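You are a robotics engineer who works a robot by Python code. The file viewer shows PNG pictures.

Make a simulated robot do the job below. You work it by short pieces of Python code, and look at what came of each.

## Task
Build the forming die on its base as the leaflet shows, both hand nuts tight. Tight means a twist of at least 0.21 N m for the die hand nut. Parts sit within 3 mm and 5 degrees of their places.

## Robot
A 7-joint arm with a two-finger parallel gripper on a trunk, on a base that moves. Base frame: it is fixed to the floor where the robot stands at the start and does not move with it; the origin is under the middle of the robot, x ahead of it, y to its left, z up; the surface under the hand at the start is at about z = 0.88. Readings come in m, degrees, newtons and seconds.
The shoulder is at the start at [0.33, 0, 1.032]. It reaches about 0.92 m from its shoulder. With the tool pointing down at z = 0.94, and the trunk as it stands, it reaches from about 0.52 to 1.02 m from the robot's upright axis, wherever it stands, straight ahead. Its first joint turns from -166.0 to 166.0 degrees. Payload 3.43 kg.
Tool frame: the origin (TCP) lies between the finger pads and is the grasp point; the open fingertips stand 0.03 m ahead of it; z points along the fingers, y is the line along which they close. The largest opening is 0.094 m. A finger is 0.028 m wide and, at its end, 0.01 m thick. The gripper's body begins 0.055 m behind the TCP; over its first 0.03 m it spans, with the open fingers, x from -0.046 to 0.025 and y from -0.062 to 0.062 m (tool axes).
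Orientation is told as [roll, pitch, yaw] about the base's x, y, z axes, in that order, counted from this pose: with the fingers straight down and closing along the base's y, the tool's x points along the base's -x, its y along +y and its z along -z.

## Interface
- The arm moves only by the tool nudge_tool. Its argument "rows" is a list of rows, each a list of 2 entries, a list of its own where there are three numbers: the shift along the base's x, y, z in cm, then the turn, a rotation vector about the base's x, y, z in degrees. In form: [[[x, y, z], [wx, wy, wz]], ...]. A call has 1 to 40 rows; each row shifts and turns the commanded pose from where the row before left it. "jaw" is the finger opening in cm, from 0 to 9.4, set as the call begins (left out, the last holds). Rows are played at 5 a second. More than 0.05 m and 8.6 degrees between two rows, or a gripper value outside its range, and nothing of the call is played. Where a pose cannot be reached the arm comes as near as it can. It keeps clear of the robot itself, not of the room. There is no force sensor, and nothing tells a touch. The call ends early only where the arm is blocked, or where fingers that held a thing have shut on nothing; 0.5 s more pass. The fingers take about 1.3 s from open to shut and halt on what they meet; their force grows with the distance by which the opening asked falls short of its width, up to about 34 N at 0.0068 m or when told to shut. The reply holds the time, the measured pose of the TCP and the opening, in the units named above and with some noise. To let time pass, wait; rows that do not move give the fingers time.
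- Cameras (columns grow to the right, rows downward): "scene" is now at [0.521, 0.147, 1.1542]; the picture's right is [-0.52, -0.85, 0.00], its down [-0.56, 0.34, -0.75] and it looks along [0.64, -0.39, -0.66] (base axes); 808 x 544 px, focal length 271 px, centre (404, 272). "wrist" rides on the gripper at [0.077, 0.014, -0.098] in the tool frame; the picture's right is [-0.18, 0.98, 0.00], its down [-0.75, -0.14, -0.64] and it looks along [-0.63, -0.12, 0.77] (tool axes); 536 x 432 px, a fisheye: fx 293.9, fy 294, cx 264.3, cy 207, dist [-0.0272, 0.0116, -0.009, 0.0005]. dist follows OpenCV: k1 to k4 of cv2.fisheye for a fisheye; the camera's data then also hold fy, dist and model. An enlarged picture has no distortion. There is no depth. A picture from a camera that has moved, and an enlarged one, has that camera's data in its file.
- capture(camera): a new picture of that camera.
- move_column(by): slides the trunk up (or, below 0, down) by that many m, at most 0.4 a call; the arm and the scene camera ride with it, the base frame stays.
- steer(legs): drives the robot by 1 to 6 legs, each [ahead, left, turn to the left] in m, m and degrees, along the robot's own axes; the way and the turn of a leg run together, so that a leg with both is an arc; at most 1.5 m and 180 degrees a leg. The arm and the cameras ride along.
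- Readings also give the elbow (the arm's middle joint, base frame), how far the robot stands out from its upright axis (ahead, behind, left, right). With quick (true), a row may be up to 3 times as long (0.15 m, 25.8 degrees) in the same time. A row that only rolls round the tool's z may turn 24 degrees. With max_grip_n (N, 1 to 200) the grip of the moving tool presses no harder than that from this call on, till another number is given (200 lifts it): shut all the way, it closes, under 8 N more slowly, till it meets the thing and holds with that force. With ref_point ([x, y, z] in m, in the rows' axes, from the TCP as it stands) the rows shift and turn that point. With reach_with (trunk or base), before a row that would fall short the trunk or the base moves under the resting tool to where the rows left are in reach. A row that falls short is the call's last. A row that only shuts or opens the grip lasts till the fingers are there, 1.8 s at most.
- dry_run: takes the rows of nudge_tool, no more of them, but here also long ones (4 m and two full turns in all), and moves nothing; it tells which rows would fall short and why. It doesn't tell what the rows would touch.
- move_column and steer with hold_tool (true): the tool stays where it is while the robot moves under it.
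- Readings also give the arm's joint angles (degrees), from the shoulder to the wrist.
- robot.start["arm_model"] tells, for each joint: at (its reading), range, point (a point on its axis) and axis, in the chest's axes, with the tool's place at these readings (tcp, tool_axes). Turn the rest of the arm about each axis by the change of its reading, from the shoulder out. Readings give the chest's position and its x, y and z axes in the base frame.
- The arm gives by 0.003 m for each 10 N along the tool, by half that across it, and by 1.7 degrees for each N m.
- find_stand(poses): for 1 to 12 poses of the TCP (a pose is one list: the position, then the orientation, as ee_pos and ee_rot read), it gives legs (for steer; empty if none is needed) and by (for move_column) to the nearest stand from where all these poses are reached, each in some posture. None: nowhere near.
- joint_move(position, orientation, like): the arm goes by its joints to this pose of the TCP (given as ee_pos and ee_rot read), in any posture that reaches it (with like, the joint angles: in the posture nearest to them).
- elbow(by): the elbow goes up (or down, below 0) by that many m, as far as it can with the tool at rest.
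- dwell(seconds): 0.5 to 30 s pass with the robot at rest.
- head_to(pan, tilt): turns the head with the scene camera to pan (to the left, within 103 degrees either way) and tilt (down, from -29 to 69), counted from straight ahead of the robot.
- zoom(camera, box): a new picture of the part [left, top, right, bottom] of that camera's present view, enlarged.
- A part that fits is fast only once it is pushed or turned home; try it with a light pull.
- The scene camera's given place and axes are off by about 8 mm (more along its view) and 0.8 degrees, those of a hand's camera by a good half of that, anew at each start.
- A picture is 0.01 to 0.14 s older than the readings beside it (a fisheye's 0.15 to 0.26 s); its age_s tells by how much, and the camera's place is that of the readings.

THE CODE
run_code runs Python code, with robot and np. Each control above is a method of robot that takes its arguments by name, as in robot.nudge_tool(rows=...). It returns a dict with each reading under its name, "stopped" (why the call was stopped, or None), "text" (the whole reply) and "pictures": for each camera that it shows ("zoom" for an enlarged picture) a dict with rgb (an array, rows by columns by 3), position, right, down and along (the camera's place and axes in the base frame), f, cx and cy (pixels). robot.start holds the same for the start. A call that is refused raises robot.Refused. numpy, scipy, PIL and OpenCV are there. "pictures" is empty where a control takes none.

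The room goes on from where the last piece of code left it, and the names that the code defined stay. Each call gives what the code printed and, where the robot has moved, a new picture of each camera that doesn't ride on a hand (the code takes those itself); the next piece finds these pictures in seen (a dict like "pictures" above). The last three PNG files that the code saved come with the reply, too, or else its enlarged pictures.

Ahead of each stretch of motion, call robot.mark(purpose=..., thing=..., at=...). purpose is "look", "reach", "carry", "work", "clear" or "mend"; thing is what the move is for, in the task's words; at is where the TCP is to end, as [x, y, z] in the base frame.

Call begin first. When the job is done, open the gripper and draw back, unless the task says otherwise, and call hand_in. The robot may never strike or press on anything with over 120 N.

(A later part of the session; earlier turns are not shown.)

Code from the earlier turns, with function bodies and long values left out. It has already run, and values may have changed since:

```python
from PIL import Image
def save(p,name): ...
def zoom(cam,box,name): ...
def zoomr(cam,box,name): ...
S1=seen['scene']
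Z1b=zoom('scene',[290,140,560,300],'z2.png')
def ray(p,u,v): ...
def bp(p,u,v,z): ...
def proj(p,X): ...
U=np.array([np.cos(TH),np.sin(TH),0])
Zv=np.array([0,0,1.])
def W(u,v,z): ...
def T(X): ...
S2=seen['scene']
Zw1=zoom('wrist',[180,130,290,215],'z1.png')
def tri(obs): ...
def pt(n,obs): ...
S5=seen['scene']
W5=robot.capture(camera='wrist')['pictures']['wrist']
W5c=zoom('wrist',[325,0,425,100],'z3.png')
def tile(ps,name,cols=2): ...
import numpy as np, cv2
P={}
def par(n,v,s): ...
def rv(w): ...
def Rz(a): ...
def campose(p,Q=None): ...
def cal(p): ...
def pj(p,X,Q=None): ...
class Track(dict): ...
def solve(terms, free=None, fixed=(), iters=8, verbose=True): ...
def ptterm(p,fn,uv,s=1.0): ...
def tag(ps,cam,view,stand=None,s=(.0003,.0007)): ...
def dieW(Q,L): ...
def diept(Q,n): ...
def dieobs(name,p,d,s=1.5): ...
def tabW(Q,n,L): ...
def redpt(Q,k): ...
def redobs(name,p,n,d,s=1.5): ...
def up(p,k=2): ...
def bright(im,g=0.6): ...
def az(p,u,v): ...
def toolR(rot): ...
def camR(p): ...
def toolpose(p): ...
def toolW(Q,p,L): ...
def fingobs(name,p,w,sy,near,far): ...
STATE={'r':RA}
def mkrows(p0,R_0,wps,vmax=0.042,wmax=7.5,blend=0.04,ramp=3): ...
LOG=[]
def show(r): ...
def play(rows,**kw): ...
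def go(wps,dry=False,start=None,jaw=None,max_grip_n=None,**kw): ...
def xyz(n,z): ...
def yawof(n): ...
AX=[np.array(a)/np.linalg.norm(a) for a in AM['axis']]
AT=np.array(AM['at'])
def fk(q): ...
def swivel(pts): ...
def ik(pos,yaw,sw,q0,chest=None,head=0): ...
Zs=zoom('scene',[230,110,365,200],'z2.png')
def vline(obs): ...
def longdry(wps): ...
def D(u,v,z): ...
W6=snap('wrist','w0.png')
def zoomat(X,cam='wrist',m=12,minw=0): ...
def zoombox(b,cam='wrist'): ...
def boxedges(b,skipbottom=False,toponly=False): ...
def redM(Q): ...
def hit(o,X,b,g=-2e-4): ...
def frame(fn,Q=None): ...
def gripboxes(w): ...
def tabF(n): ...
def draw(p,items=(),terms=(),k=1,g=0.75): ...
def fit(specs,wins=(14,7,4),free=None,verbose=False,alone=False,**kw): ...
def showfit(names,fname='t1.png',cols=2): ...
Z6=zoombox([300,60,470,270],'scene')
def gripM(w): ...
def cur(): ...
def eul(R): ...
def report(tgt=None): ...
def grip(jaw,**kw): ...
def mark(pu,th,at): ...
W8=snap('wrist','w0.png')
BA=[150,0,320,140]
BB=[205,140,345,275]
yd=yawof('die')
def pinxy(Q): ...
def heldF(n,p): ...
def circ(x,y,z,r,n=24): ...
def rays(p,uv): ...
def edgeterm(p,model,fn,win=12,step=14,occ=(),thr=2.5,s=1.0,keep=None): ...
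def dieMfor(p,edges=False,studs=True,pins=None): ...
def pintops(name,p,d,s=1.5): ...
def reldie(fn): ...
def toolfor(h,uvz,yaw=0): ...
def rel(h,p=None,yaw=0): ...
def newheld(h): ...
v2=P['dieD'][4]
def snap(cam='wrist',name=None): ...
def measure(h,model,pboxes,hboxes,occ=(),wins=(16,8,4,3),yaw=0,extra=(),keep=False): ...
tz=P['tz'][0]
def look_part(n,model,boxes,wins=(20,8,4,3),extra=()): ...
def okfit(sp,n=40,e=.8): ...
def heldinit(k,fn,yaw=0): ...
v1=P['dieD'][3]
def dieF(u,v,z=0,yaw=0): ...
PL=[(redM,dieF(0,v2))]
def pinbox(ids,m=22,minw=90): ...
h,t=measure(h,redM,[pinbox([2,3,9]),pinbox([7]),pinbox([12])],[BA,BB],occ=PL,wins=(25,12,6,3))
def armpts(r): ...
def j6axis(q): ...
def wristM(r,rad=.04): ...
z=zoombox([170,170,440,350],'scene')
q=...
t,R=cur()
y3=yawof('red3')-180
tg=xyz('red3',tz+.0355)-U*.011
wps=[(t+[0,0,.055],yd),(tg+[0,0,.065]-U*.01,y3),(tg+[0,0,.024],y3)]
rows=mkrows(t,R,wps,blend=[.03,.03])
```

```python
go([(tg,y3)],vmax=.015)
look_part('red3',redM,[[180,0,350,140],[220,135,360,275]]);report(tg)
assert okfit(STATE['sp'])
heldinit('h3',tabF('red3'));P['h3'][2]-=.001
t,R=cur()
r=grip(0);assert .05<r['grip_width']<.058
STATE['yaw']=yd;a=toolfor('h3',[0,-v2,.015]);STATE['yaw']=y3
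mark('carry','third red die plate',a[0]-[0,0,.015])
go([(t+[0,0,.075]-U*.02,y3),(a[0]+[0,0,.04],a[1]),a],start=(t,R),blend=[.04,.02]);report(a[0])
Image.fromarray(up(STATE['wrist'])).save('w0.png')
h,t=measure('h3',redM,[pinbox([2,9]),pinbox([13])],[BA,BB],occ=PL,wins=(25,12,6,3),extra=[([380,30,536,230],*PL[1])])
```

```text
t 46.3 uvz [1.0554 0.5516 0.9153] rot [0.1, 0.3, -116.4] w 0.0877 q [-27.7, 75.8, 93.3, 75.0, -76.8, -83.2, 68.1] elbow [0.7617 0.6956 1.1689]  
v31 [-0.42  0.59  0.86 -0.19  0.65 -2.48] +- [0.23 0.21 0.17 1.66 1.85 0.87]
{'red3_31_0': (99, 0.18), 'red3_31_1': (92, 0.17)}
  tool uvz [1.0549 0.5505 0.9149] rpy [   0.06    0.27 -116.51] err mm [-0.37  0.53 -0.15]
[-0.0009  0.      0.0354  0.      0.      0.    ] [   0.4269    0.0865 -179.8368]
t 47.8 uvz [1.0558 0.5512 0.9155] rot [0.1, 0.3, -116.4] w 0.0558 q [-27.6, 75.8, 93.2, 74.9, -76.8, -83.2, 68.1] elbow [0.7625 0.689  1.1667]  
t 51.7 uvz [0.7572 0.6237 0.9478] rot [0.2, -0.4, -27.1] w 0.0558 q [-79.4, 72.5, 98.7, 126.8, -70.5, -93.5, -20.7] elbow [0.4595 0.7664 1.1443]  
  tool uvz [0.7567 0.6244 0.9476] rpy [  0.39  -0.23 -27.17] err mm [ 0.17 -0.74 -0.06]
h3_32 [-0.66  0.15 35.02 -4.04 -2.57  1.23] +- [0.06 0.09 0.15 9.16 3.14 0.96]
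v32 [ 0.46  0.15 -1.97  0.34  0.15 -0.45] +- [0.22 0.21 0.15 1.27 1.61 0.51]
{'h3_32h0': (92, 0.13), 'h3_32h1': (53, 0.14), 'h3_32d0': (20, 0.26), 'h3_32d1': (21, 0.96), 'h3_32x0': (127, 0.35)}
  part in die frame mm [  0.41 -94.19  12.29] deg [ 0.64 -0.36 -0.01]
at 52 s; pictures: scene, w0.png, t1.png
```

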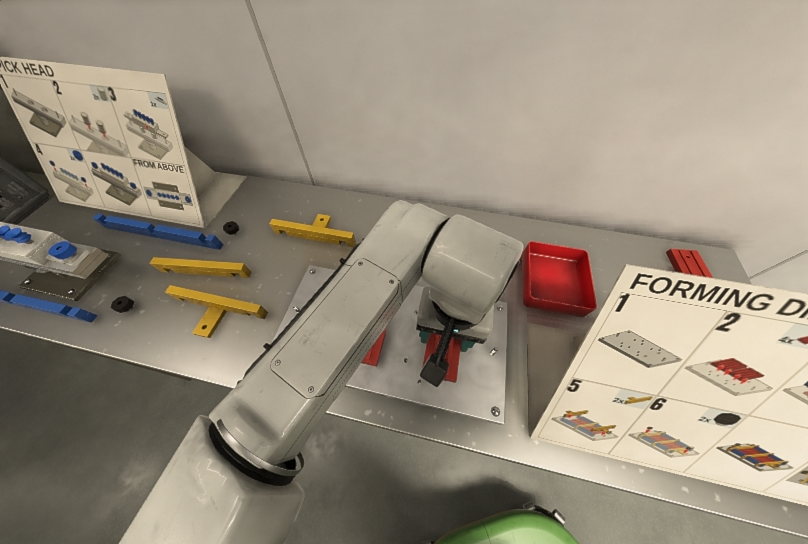

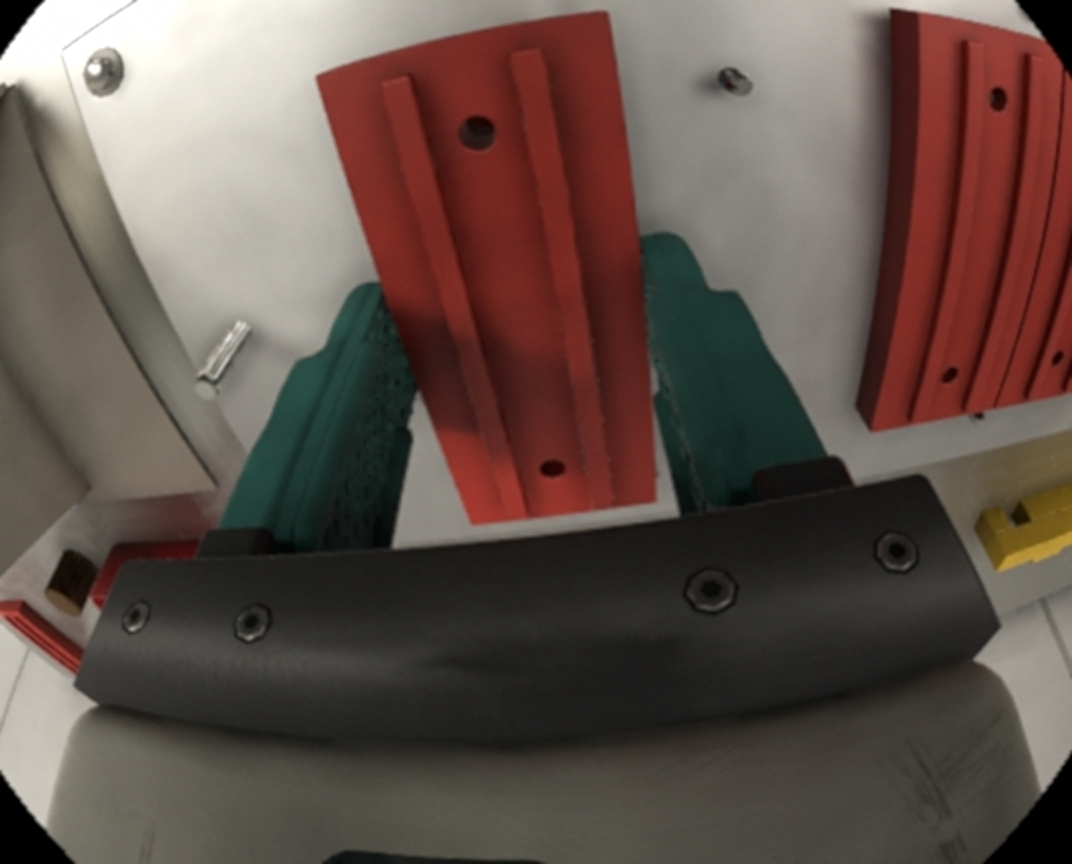

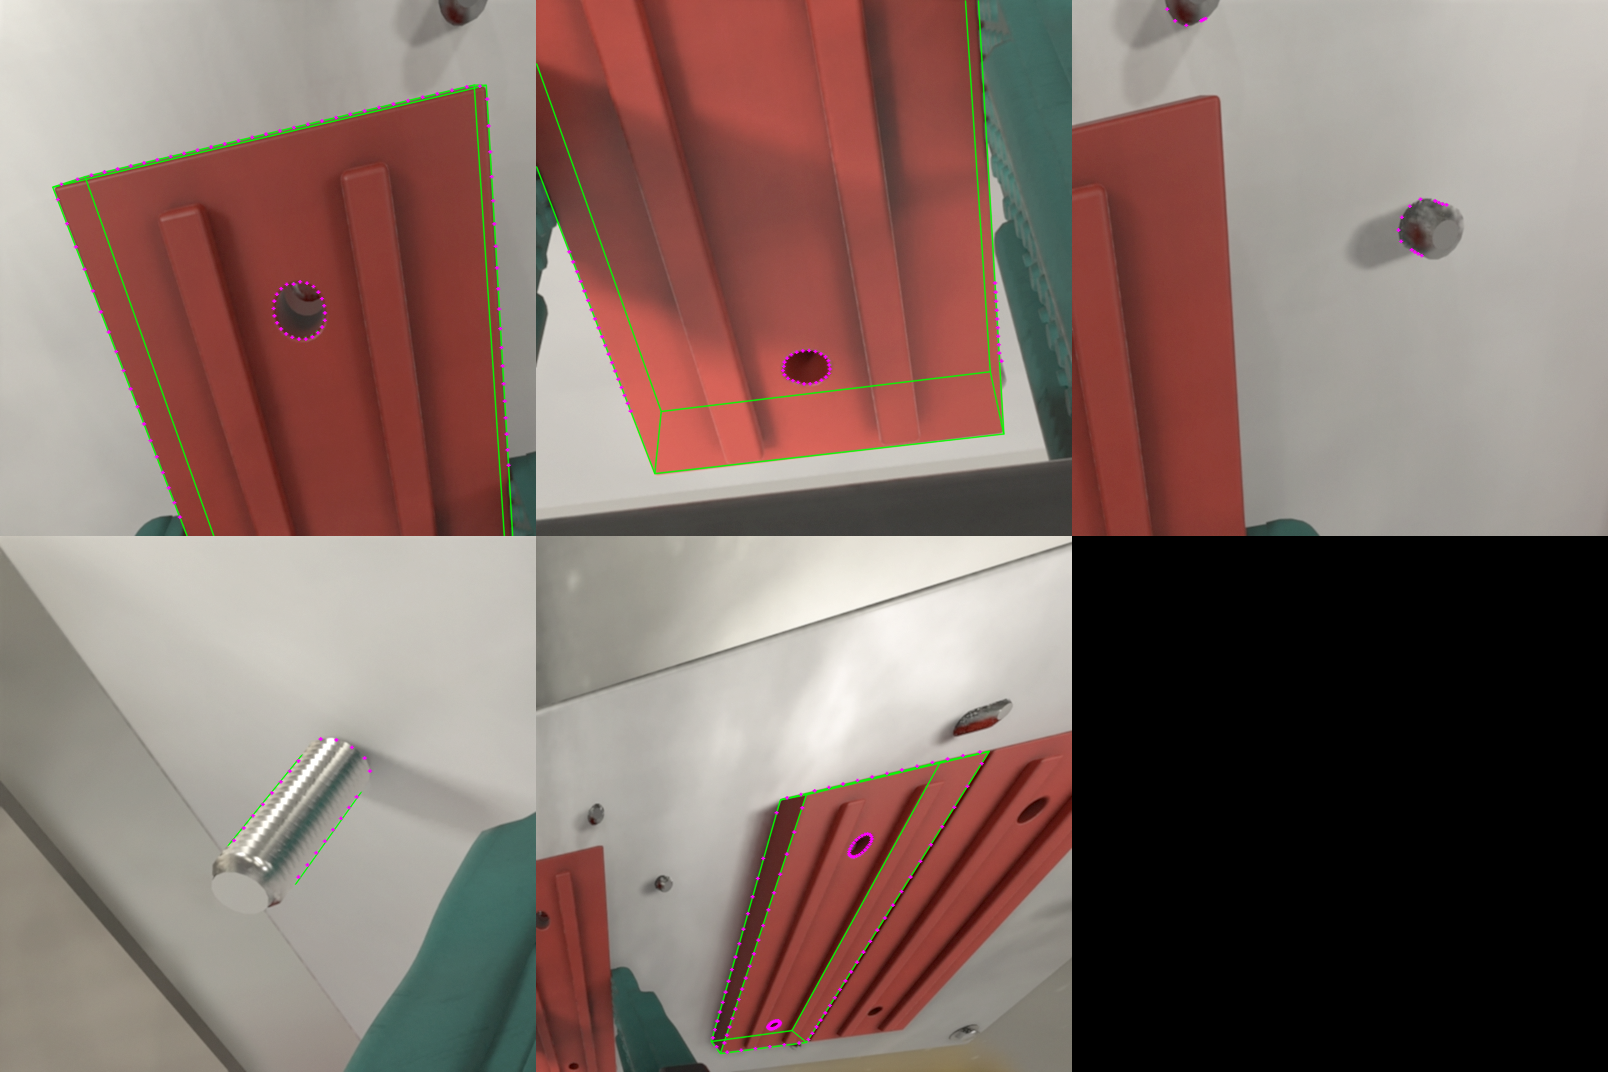

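```python
def lower(h,uvz,gain=.5,yaw=0,vmax=.008):
    """straight down to uvz; tilt corrected only in part (the wrist has play)"""
    t,R=cur();a=toolfor(h,uvz,yaw);e=eul(R);e[2]+=360*np.round((STATE['yaw']-e[2])/360)
    e2=np.r_[e[:2]+gain*(a[1][:2]-e[:2]),a[1][2]]
    return go([(D(*uvz)-toolR(e2)@P[h][:3],e2)],vmax=vmax)
lower(h,[0,-v2,-.0007])
cur();h,t=measure(h,redM,[pinbox([2,9]),pinbox([13])],[BA,BB],occ=PL,wins=(25,12,6,3),extra=[([380,30,536,230],*PL[1])])
y4=yawof('red4');tg=xyz('red4',tz+.0385)
longdry([(D(0,-v2,.10),yd),(W(.99,.6,1.02),yd),(W(1.0,.35,1.02),y4),(tg+[0,0,.09],y4),(tg,y4)])
print(T(tri([(cal(W5),228,33),(cal(STATE['wrist']),31,303)])[0]))
```

```text
t 52.8 uvz [0.7567 0.624  0.9355] rot [0.1, 0.1, -27.3] w 0.0558 q [-79.6, 71.6, 100.3, 125.9, -69.1, -92.8, -20.1] elbow [0.4578 0.7655 1.1401]  
h3_33 [-0.67  0.21 34.94 -8.87 -0.62  1.31] +- [0.06 0.09 0.15 8.9  3.1  0.96]
v33 [ 0.51  1.5  -0.59 -2.12  1.63 -0.13] +- [0.2  0.19 0.15 1.23 1.62 0.48]
{'h3_33h0': (92, 0.2), 'h3_33h1': (53, 0.23), 'h3_33d0': (21, 0.25), 'h3_33d1': (22, 0.71), 'h3_33x0': (127, 0.6)}
  part in die frame mm [ -0.3  -93.64   0.53] deg [ 0.39  0.08 -0.06]
every row is in reach
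[0.8911 0.3082 0.9019]
at 53 s; pictures: scene, t1.png
```

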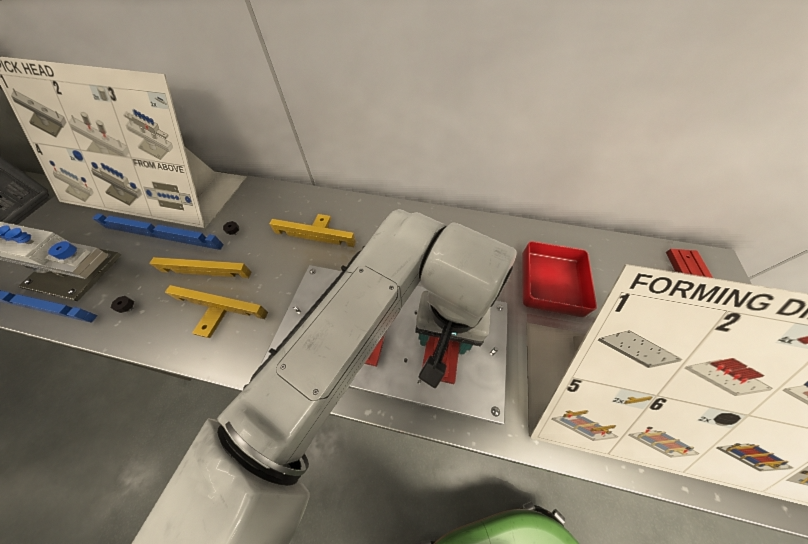

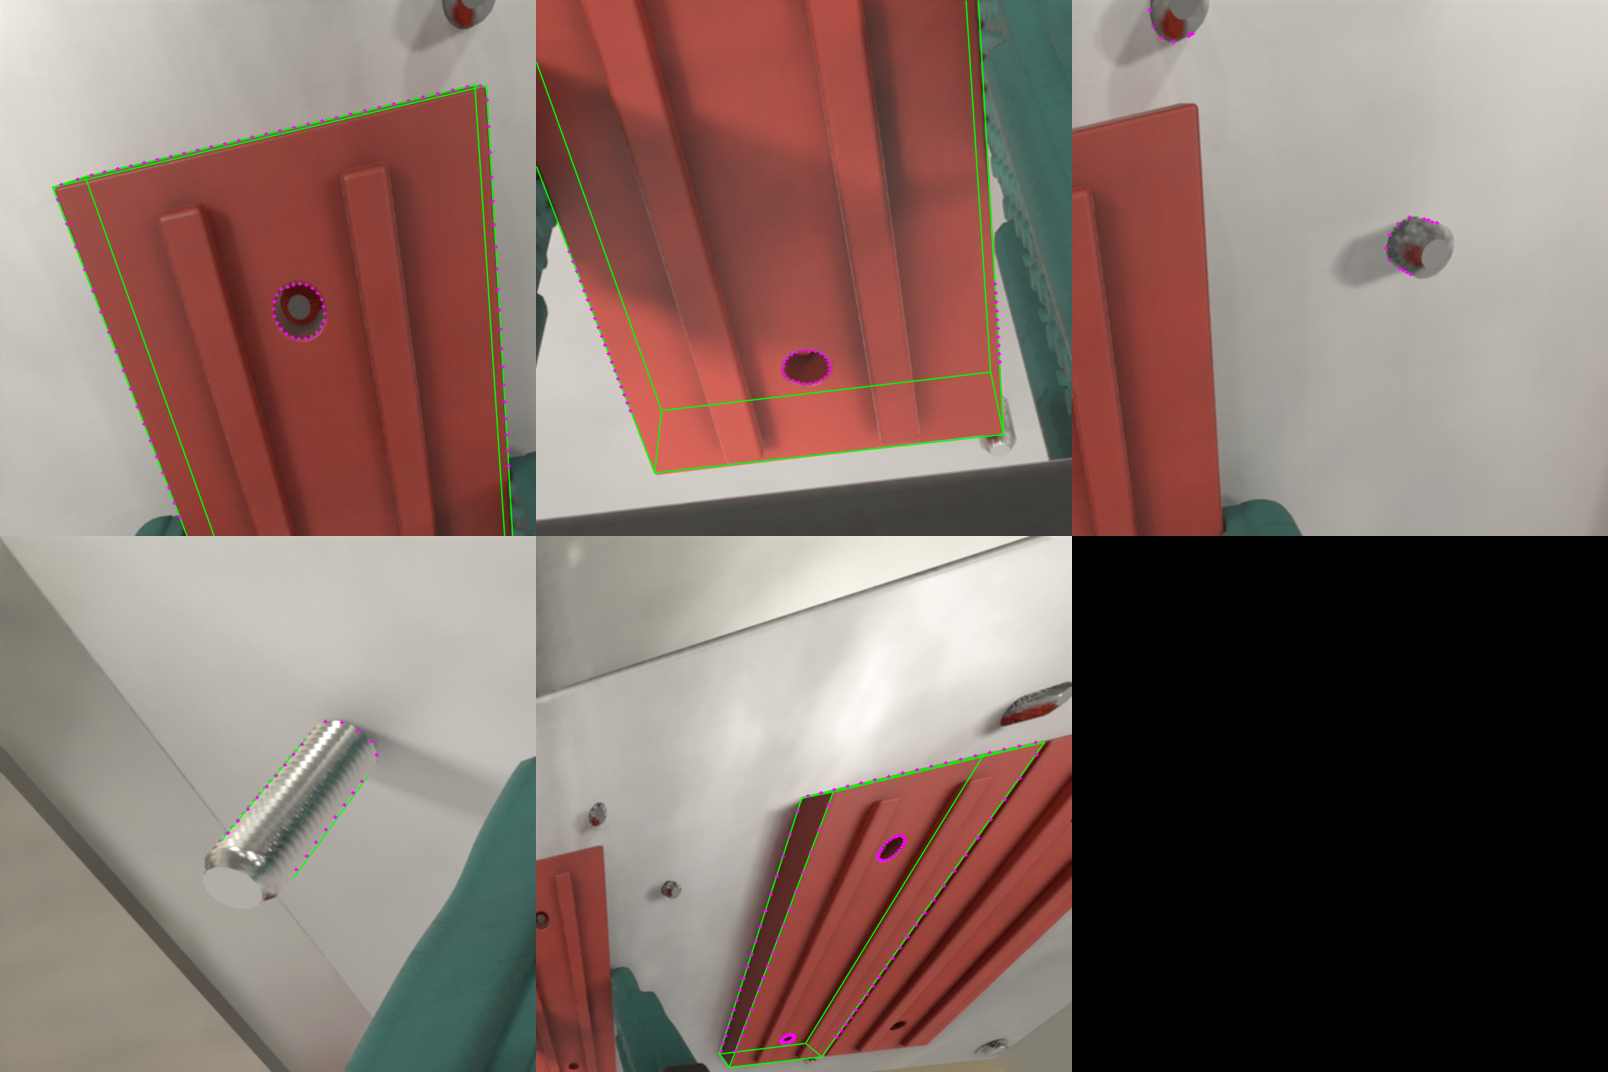

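```python
PL.append((redM,dieF(0,-v2)))
lt=pt('leaflet top left',[(cal(W5c),183,211),(cal(S5),626,265),(cal(S2),540,240),(cal(S1),610,61)])
ltr=bp(cal(Zw1),79,167,lt[2]);print(T(ltr))
edge=np.linspace(lt,ltr,40)
def clear(pts):
    a=np.linspace(pts[1],pts[3],30);b=np.linspace(pts[3],pts[5],30)
    return [np.linalg.norm(x[:,None]-edge[None],axis=2).min().round(3) for x in(a,b)]
for dz in (0,.12):
  ch=np.array(STATE['r']['chest position'])+[0,0,dz]
  for nm,p,y in(('mid',W(1.0,.35,1.03),y4),('grasp',tg,y4)):
    q=np.array(STATE['r']['joint angles'])
    for sw in (115,100,85):
        q,ok,pts=ik(p,y,sw,q,ch);print(dz,nm,sw,ok,q.round(),T(pts[3]),clear(pts),T(j6axis(q)))
print([round(swivel(fk(r['joint angles'])[2])) for _,_,r in LOG])
```

```text
leaflet top left [0.7938 0.4732 1.144 ] [1.1, 0.7, 0.4, 0.3]
[0.7969 0.0528 1.144 ]
0 mid 115 True [ -11.   69.   72.   96.  -70. -109.  -57.] [0.8203 0.6102 1.1387] [np.float64(0.104), np.float64(0.102)] [-0.7661 -0.6427 -0.    ]
0 mid 100 True [-13.  80.  84.  95. -81. -97. -60.] [0.8269 0.6293 1.2023] [np.float64(0.133), np.float64(0.13)] [-0.8026 -0.5966 -0.    ]
0 mid 85 True [-13.  92.  96.  95. -91. -84. -61.] [0.8311 0.6316 1.2688] [np.float64(0.164), np.float64(0.16)] [-0.812  -0.5837  0.    ]
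0 grasp 115 True [ 20.  63.  72.  71. -59. -96. -64.] [0.8634 0.4273 1.1056] [np.float64(0.008), np.float64(0.079)] [-0.8415 -0.5402 -0.    ]
0 grasp 100 True [ 19.  73.  87.  70. -73. -87. -68.] [0.8813 0.434  1.1532] [np.float64(0.034), np.float64(0.088)] [-0.8766 -0.4813 -0.    ]
0 grasp 85 True [ 20.  82. 102.  69. -87. -76. -70.] [0.8929 0.4294 1.2028] [np.float64(0.074), np.float64(0.115)] [-0.8908 -0.4545 -0.    ]
0.12 mid 115 True [-14.  60.  80.  92. -60. -99. -52.] [0.792  0.6053 1.2004] [np.float64(0.139), np.float64(0.106)] [-0.7095 -0.7047 -0.    ]
0.12 mid 100 True [-14.  71.  92.  91. -71. -88. -57.] [0.8128 0.6213 1.2589] [np.float64(0.18), np.float64(0.146)] [-0.7695 -0.6386 -0.    ]
0.12 mid 85 True [-12.  82. 104.  90. -82. -76. -60.] [0.8319 0.6212 1.32  ] [np.float64(0.218), np.float64(0.181)] [-0.8013 -0.5983 -0.    ]
0.12 grasp 115 True [ 23.  55.  74.  59. -53. -84. -58.] [0.8379 0.4082 1.1795] [np.float64(0.054), np.float64(0.056)] [-0.7808 -0.6247 -0.    ]
0.12 grasp 100 True [ 22.  64.  90.  57. -67. -76. -62.] [0.8591 0.4096 1.2167] [np.float64(0.094), np.float64(0.097)] [-0.8229 -0.5682 -0.    ]
0.12 grasp 85 True [ 24.  72. 106.  57. -82. -67. -64.] [0.8752 0.4017 1.2553] [np.float64(0.132), np.float64(0.136)] [-0.8437 -0.5367 -0.    ]
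[97, 97, 97, 97, 97, 98, 97, 97, 97, 97, 98, 98, 98, 97, 97, 97, 98, 94, 95, 95, 99, 99]
at 53 s; pictures: none, as the robot has not moved
```

```python
t,R=cur()
mark('clear','third red die plate',t+[0,0,.14])
grip(7.0)
r=robot.move_column(by=0.14);STATE['r']=r;show(r)
mark('reach','fourth red die plate',tg)
wps=[(W(1.0,.60,1.07),yd),(W(1.012,.134,1.05),y4),(tg+[0,0,.085],y4)]
go(wps,blend=[.12,.04],dry=True)
r=go(wps,blend=[.12,.04]);report(tg)
print(swivel(fk(r['joint angles'])[2]),clear(armpts(r)))
for sw in (0,5,10):
    q,ok,pts=ik(tg,y4,swivel(fk(r['joint angles'])[2])+sw,np.array(r['joint angles']));print(clear(pts))
look_part('red4',redM,[[180,0,310,115],[205,85,325,200]]);report(tg)
```

```text
t 53.6 uvz [0.7567 0.6245 0.9351] rot [-0.5, 0.0, -27.3] w 0.0695 q [-79.8, 71.5, 100.3, 125.6, -69.5, -92.6, -19.6] elbow [0.4592 0.762  1.1369]  
t 55.9 uvz [0.7561 0.6256 1.073 ] rot [-0.5, 0.0, -27.3] w 0.0695 q [-79.8, 72.1, 100.7, 125.6, -69.7, -91.9, -19.7] elbow [0.4552 0.7648 1.2812]  
20 every row is in reach
t 60.4 uvz [1.0126 0.1341 1.0049] rot [0.3, -0.1, -20.7] w 0.0695 q [20.2, 63.8, 80.7, 66.2, -62.2, -87.7, -63.9] elbow [0.8623 0.4245 1.244 ]  
  tool uvz [1.0121 0.1331 1.0047] rpy [  0.33   0.07 -20.8 ] err mm [-1.67  0.38 86.69]
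108.18491191517752 [np.float64(0.12), np.float64(0.121)]
[np.float64(0.081), np.float64(0.082)]
[np.float64(0.068), np.float64(0.068)]
[np.float64(0.055), np.float64(0.055)]
v35 [-1.04 -0.17  0.13 -0.33  0.86 -2.6 ] +- [0.36 0.36 0.26 1.75 1.65 1.06]
{'red4_35_0': (100, 0.13), 'red4_35_1': (116, 0.19)}
  tool uvz [1.0111 0.1322 1.0048] rpy [  0.29   0.11 -20.95] err mm [-2.59 -0.52 86.78]
at 60 s; pictures: scene, w0.png, t1.png
```

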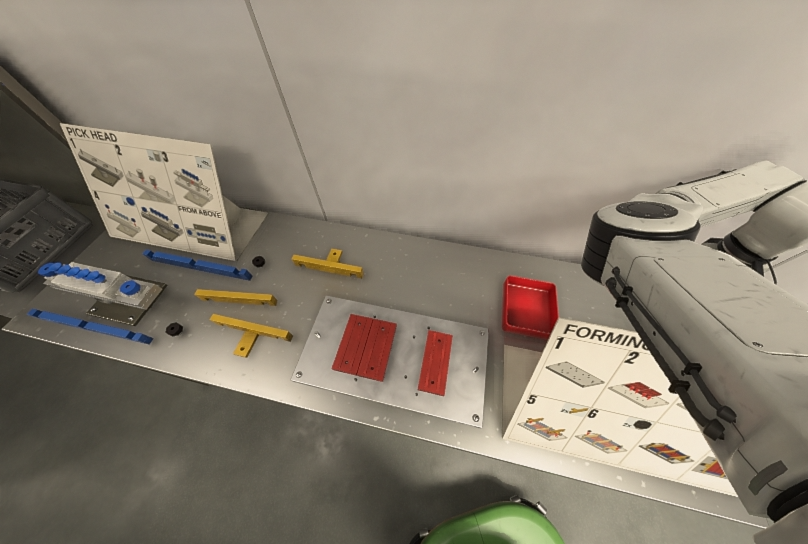

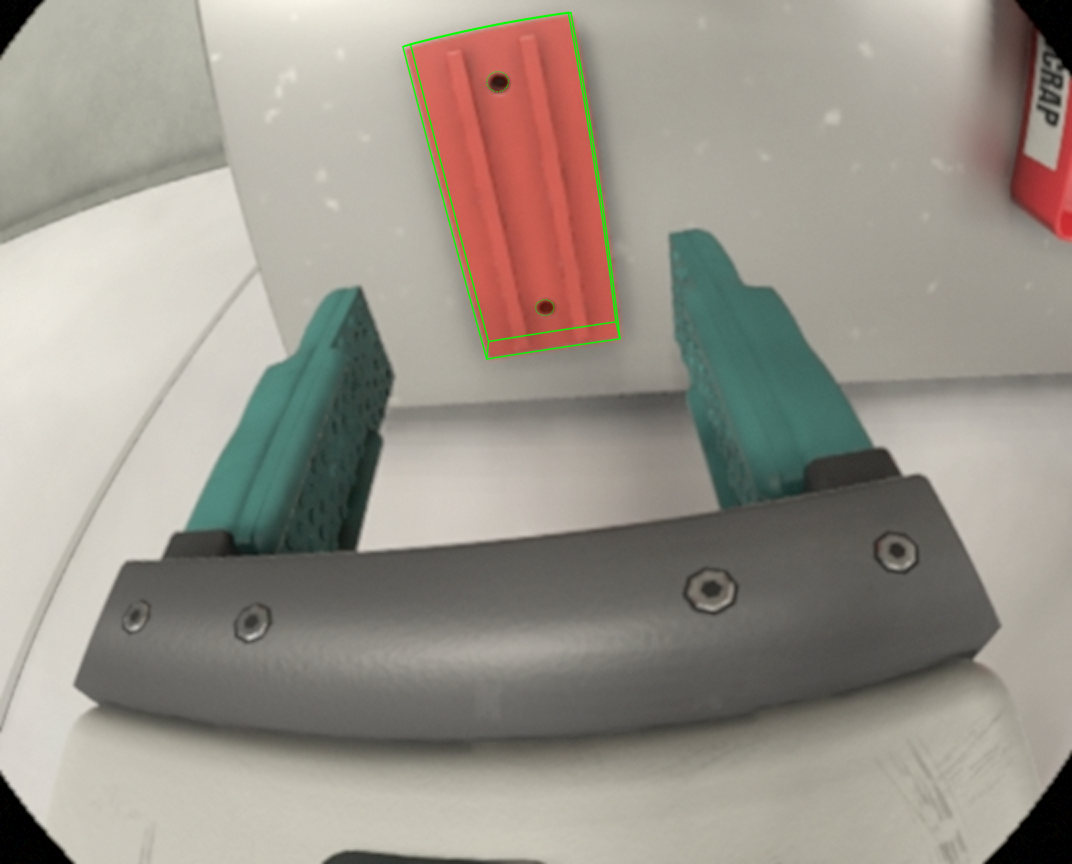

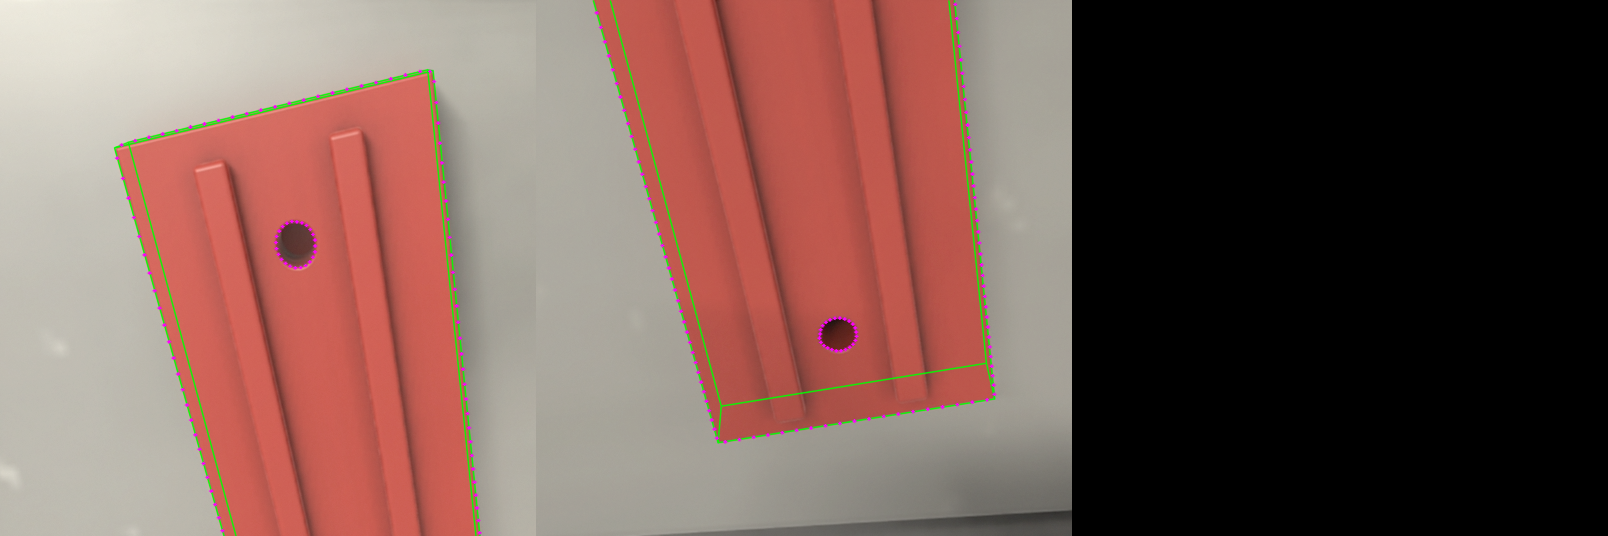

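```python
S12=snap('scene');Z12=[zoombox(b,'scene') for b in([135,225,275,315],[240,220,380,310],[165,275,305,370],[20,255,190,365])]
t,R=cur()
r=robot.elbow(by=0.08);STATE['r']=r;show(r);sw=swivel(fk(r['joint angles'])[2]);print(sw)
q,ok,pts=ik(tg,y4,sw+5,np.array(r['joint angles']));print(clear(pts));assert min(clear(pts))>.105
look_part('red4',redM,[[180,0,310,115],[205,85,325,200]]);report(tg)
assert okfit(STATE['sp'])
r=go([(tg+[0,0,.0003],y4)],vmax=.025);print(swivel(fk(r['joint angles'])[2]),clear(armpts(r)))
look_part('red4',redM,[BA,BB]);report(tg)
tile(Z12,'t2.png')
```

```text
t 61.6 uvz [1.013 0.134 1.005] rot [0.3, -0.2, -20.7] w 0.0695 q [22.1, 79.4, 106.6, 64.9, -86.8, -70.9, -68.2] elbow [0.8885 0.417  1.3213]  
81.96416612668033
[np.float64(0.135), np.float64(0.135)]
v37 [-0.44  0.07  0.   -0.04 -0.06 -2.99] +- [0.36 0.36 0.26 1.75 1.65 1.07]
{'red4_37_0': (102, 0.15), 'red4_37_1': (116, 0.26)}
  tool uvz [1.0121 0.1328 1.0049] rpy [  0.34  -0.03 -20.93] err mm [-1.67  0.03 86.83]
t 63.3 uvz [1.0142 0.1318 0.9186] rot [-0.2, 0.0, -21.0] w 0.0695 q [25.8, 70.8, 107.9, 53.6, -84.3, -64.5, -62.6] elbow [0.8738 0.3943 1.2652]  
83.25654314954673 [np.float64(0.144), np.float64(0.143)]
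v38 [ 0.34  0.39  0.82 -0.24 -0.96 -1.67] +- [0.22 0.23 0.18 1.87 1.66 0.88]
{'red4_38_0': (97, 0.13), 'red4_38_1': (90, 0.2)}
  tool uvz [1.0137 0.1319 0.9184] rpy [ -0.11   0.1  -20.98] err mm [ 0.   -0.88  0.38]
at 63 s; pictures: scene, w0.png, t1.png, t2.png
```

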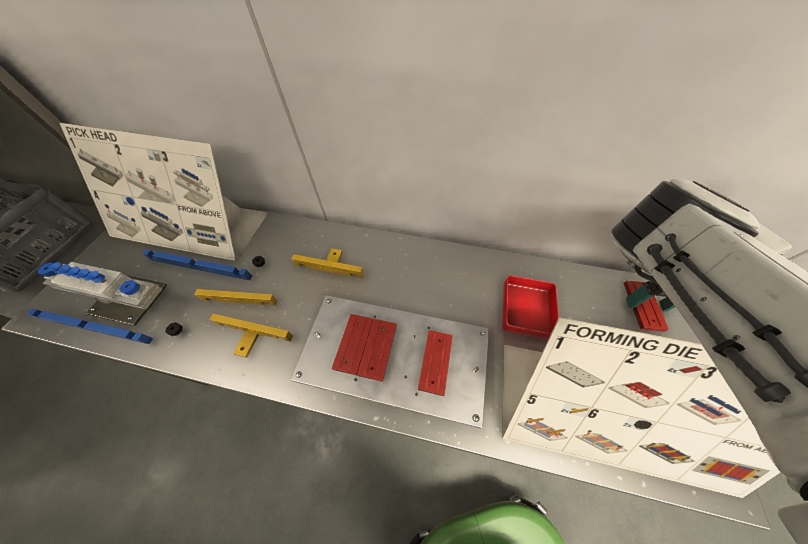

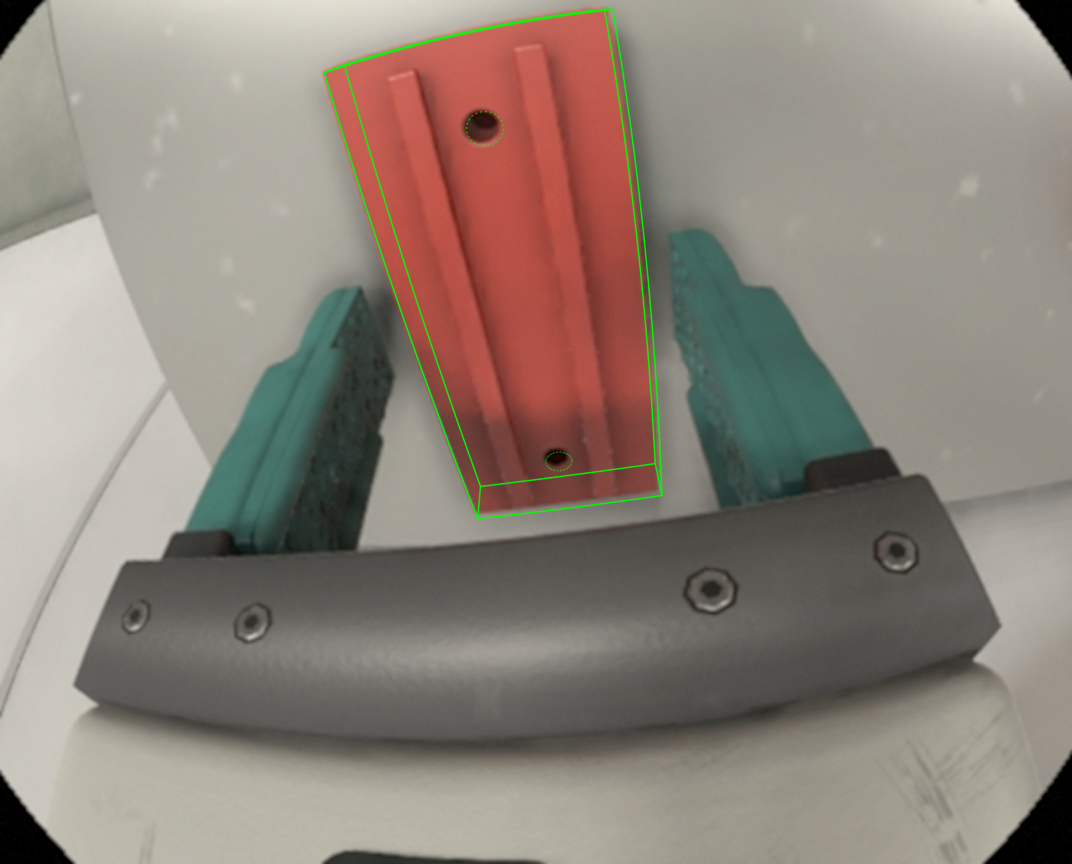

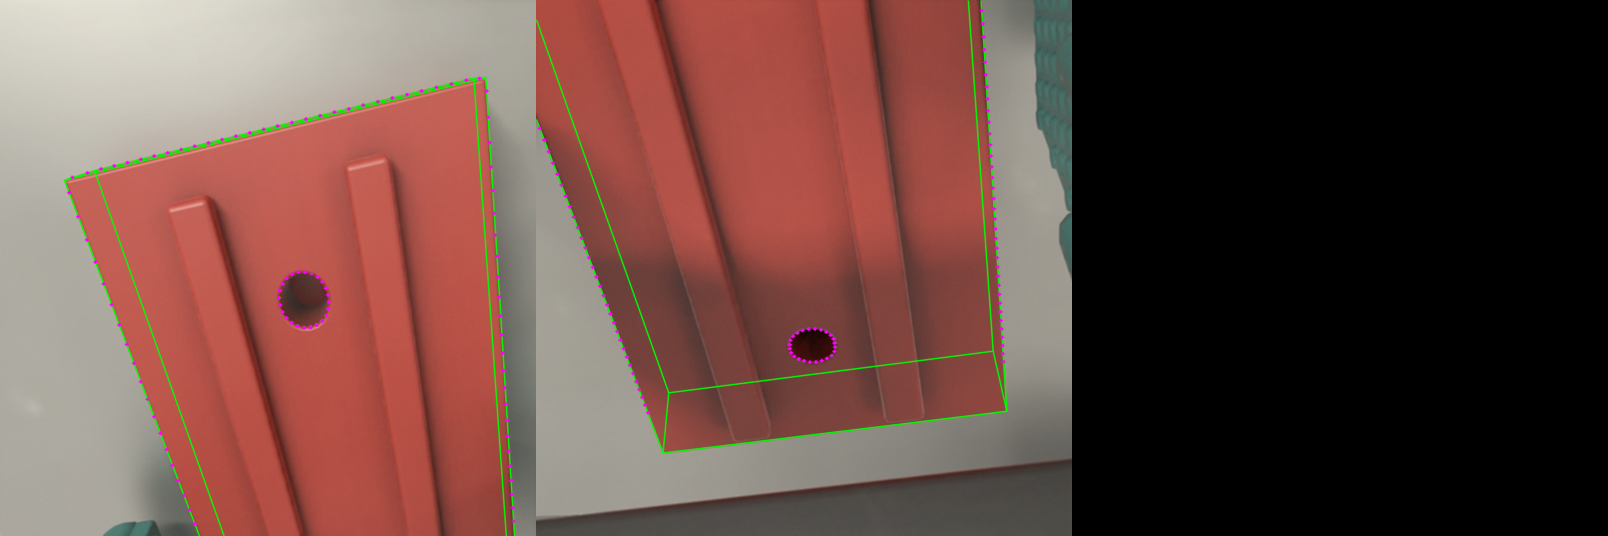

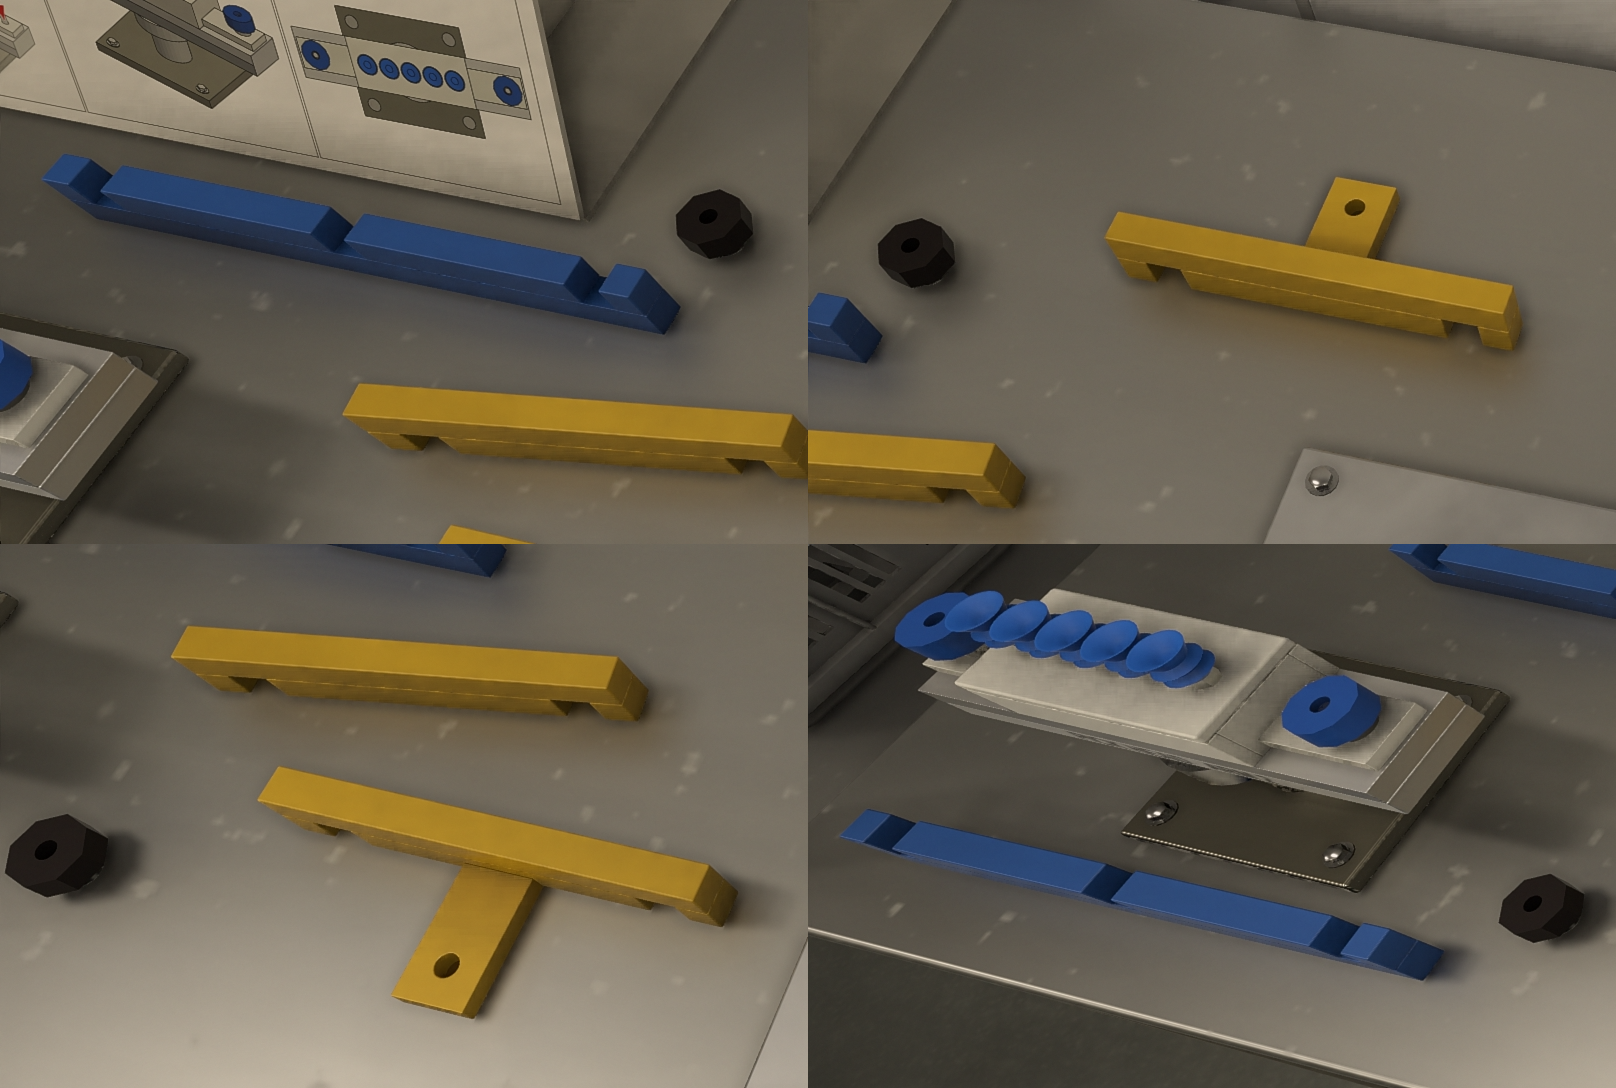

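```python
assert okfit(STATE['sp'])
heldinit('h4',tabF('red4'));P['h4'][2]-=.001
t,R=cur()
a=toolfor('h4',[0,-v1+.0003,.019])
mark('carry','fourth red die plate',a[0]-[0,0,.013])
wps=[(t+[0,0,.115],y4),(W(1.0,.66,1.03),yd),(a[0]+[0,0,.04],a[1]),a]
go(wps,start=(t,R),blend=[.06,.12,.02],dry=True)
r=grip(0);assert .05<r['grip_width']<.058
go(wps,start=(t,R),blend=[.06,.12,.02]);report(a[0])
Image.fromarray(up(STATE['wrist'])).save('w0.png')
EX4=[([340,0,480,140],*PL[1]),([60,30,200,170],*PL[2])]
h,t=measure('h4',redM,[pinbox([9]),pinbox([13])],[BA,BB],occ=PL,wins=(25,12,6,3),extra=EX4)
```

```text
[-0.0002  0.      0.0389  0.      0.      0.    ] [-0.107  -0.099  -0.2375]
24 every row is in reach
t 64.7 uvz [1.0147 0.1338 0.918 ] rot [-0.1, 0.0, -20.7] w 0.0556 q [25.8, 70.8, 107.7, 53.4, -84.2, -64.6, -62.6] elbow [0.8738 0.3943 1.2652]  
t 69.9 uvz [0.7576 0.6843 0.9557] rot [0.2, -0.1, -26.7] w 0.0556 q [-74.6, 79.2, 120.9, 107.6, -68.3, -65.0, -14.0] elbow [0.4798 0.7806 1.3135]  
  tool uvz [0.7575 0.6827 0.9545] rpy [  0.13   0.07 -26.62] err mm [ 0.36 -0.11 -0.72]
h4_39 [-0.06  0.1  38.1  -1.99  0.18  1.51] +- [0.06 0.1  0.15 9.66 3.28 0.94]
v39 [ 0.36  0.38  1.28  3.71 -0.72 -1.59] +- [0.25 0.18 0.12 1.1  1.62 0.48]
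{'h4_39h0': (92, 0.11), 'h4_39h1': (57, 0.41), 'h4_39d0': (13, 0.31), 'h4_39d1': (15, 0.55), 'h4_39x0': (105, 0.58), 'h4_39x1': (70, 0.53)}
  part in die frame mm [  0.19 -35.56  19.21] deg [0.45 0.14 0.46]
at 70 s; pictures: scene, w0.png, t1.png
```

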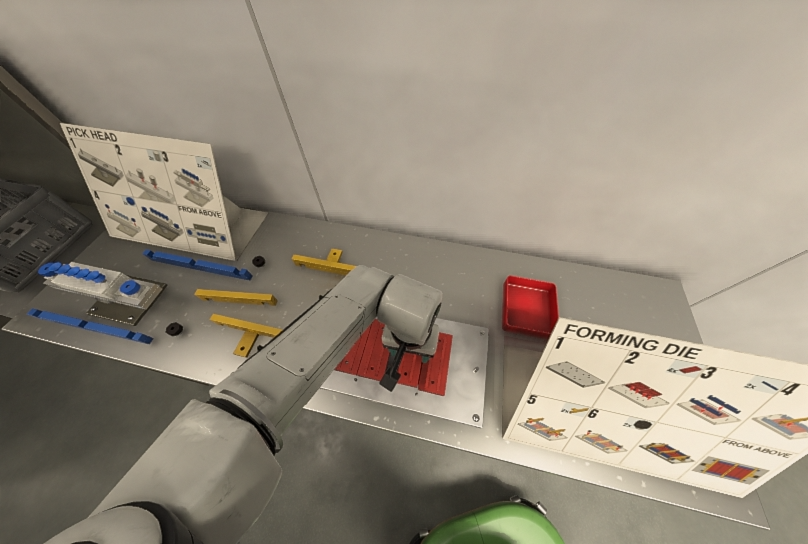

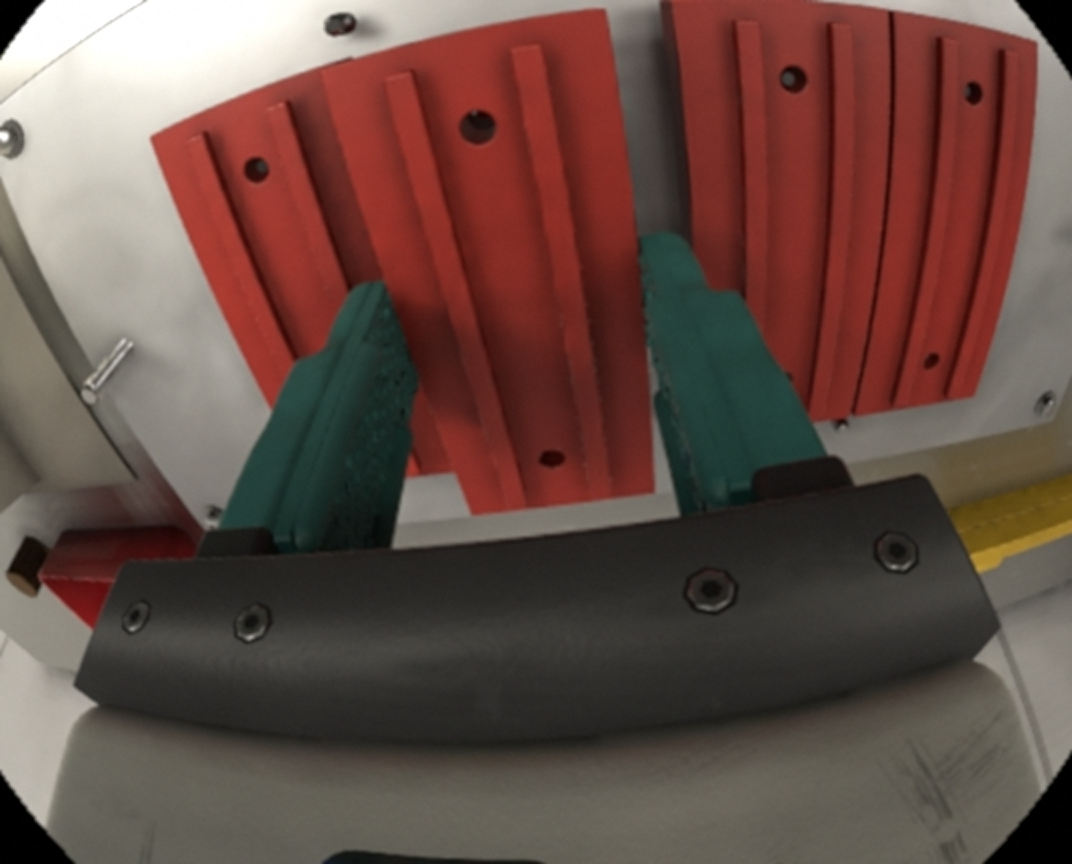

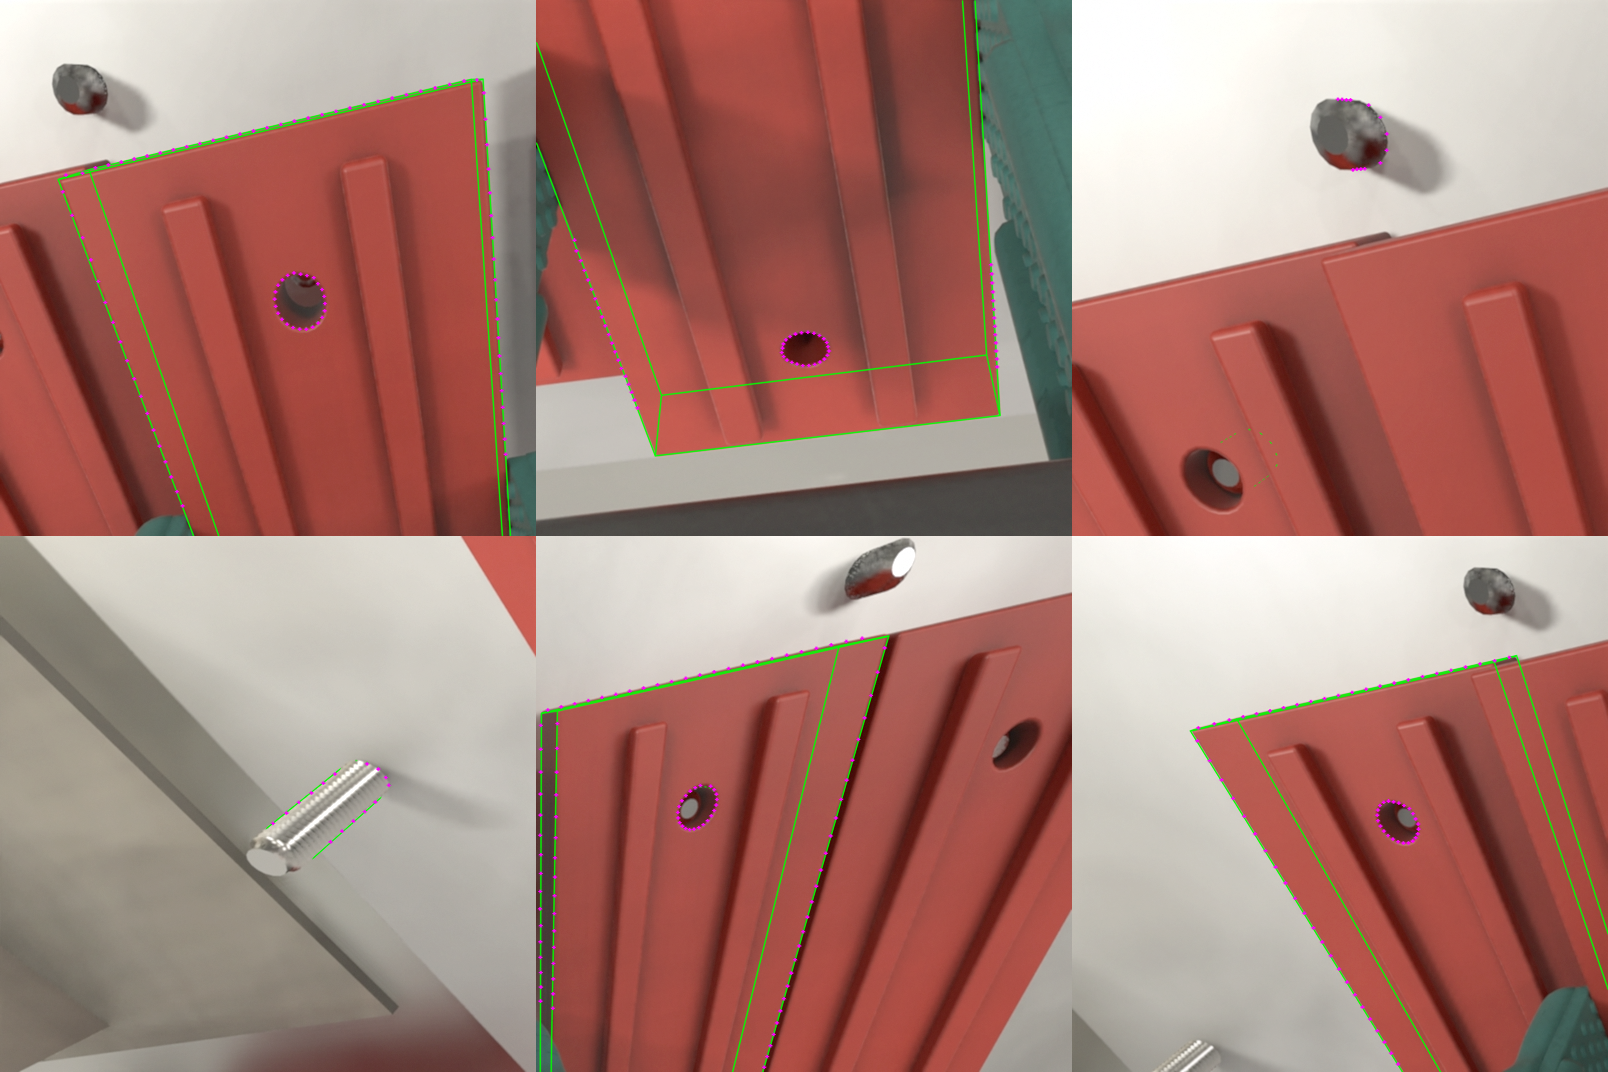

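```python
lower(h,[0,-v1+.0001,.0056])
cur();h,t=measure(h,redM,[pinbox([9]),pinbox([13])],[BA,BB],occ=PL,wins=(25,12,6,3),extra=EX4)
assert abs(t[0])<.001 and abs(t[1]+v1)<.001 and t[2]<.0072
mark('clear','fourth red die plate',cur()[0]+[0,0,.08])
grip(6.1)
cur();P[h][2]+=t[2]-.0003
h,t=measure(h,redM,[pinbox([9]),pinbox([13])],[BA,BB],occ=PL,wins=(25,12,6,3),extra=EX4)
```

```text
t 71.0 uvz [0.7577 0.6826 0.9427] rot [-0.4, 0.0, -27.2] w 0.0556 q [-74.6, 77.9, 121.7, 106.0, -68.1, -64.0, -12.4] elbow [0.4791 0.779  1.3059]  
h4_40 [-0.04  0.15 38.09 -5.25  0.48  1.58] +- [0.06 0.09 0.15 9.42 3.14 0.94]
v40 [-0.4  -0.58 -0.99  1.77 -0.02 -1.37] +- [0.23 0.15 0.1  1.01 1.6  0.44]
{'h4_40h0': (92, 0.09), 'h4_40h1': (57, 0.18), 'h4_40d0': (13, 0.35), 'h4_40d1': (17, 0.52), 'h4_40x0': (117, 0.48), 'h4_40x1': (72, 0.44)}
  part in die frame mm [  0.63 -36.47   5.23] deg [-0.13  0.1  -0.11]
t 72.0 uvz [0.758  0.6838 0.9427] rot [-0.6, -0.2, -27.4] w 0.0606 q [-74.6, 77.8, 121.6, 105.8, -68.3, -63.9, -12.1] elbow [0.4806 0.7788 1.3022]  
h4_41 [ 1.23 -0.21 43.22 -6.98  6.76  5.04] +- [ 0.06  0.11  0.17 10.75  3.5   1.01]
v41 [ 0.03  0.9  -1.82  5.63 -0.77 -0.58] +- [0.23 0.17 0.11 1.15 1.62 0.44]
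{'h4_41h0': (100, 0.12), 'h4_41h1': (93, 0.29), 'h4_41d0': (13, 0.41), 'h4_41d1': (17, 1.05), 'h4_41x0': (115, 0.82), 'h4_41x1': (85, 1.13)}
  part in die frame mm [  0.34 -36.83  -0.16] deg [ 0.11  0.37 -0.4 ]
at 72 s; pictures: scene, t1.png
```

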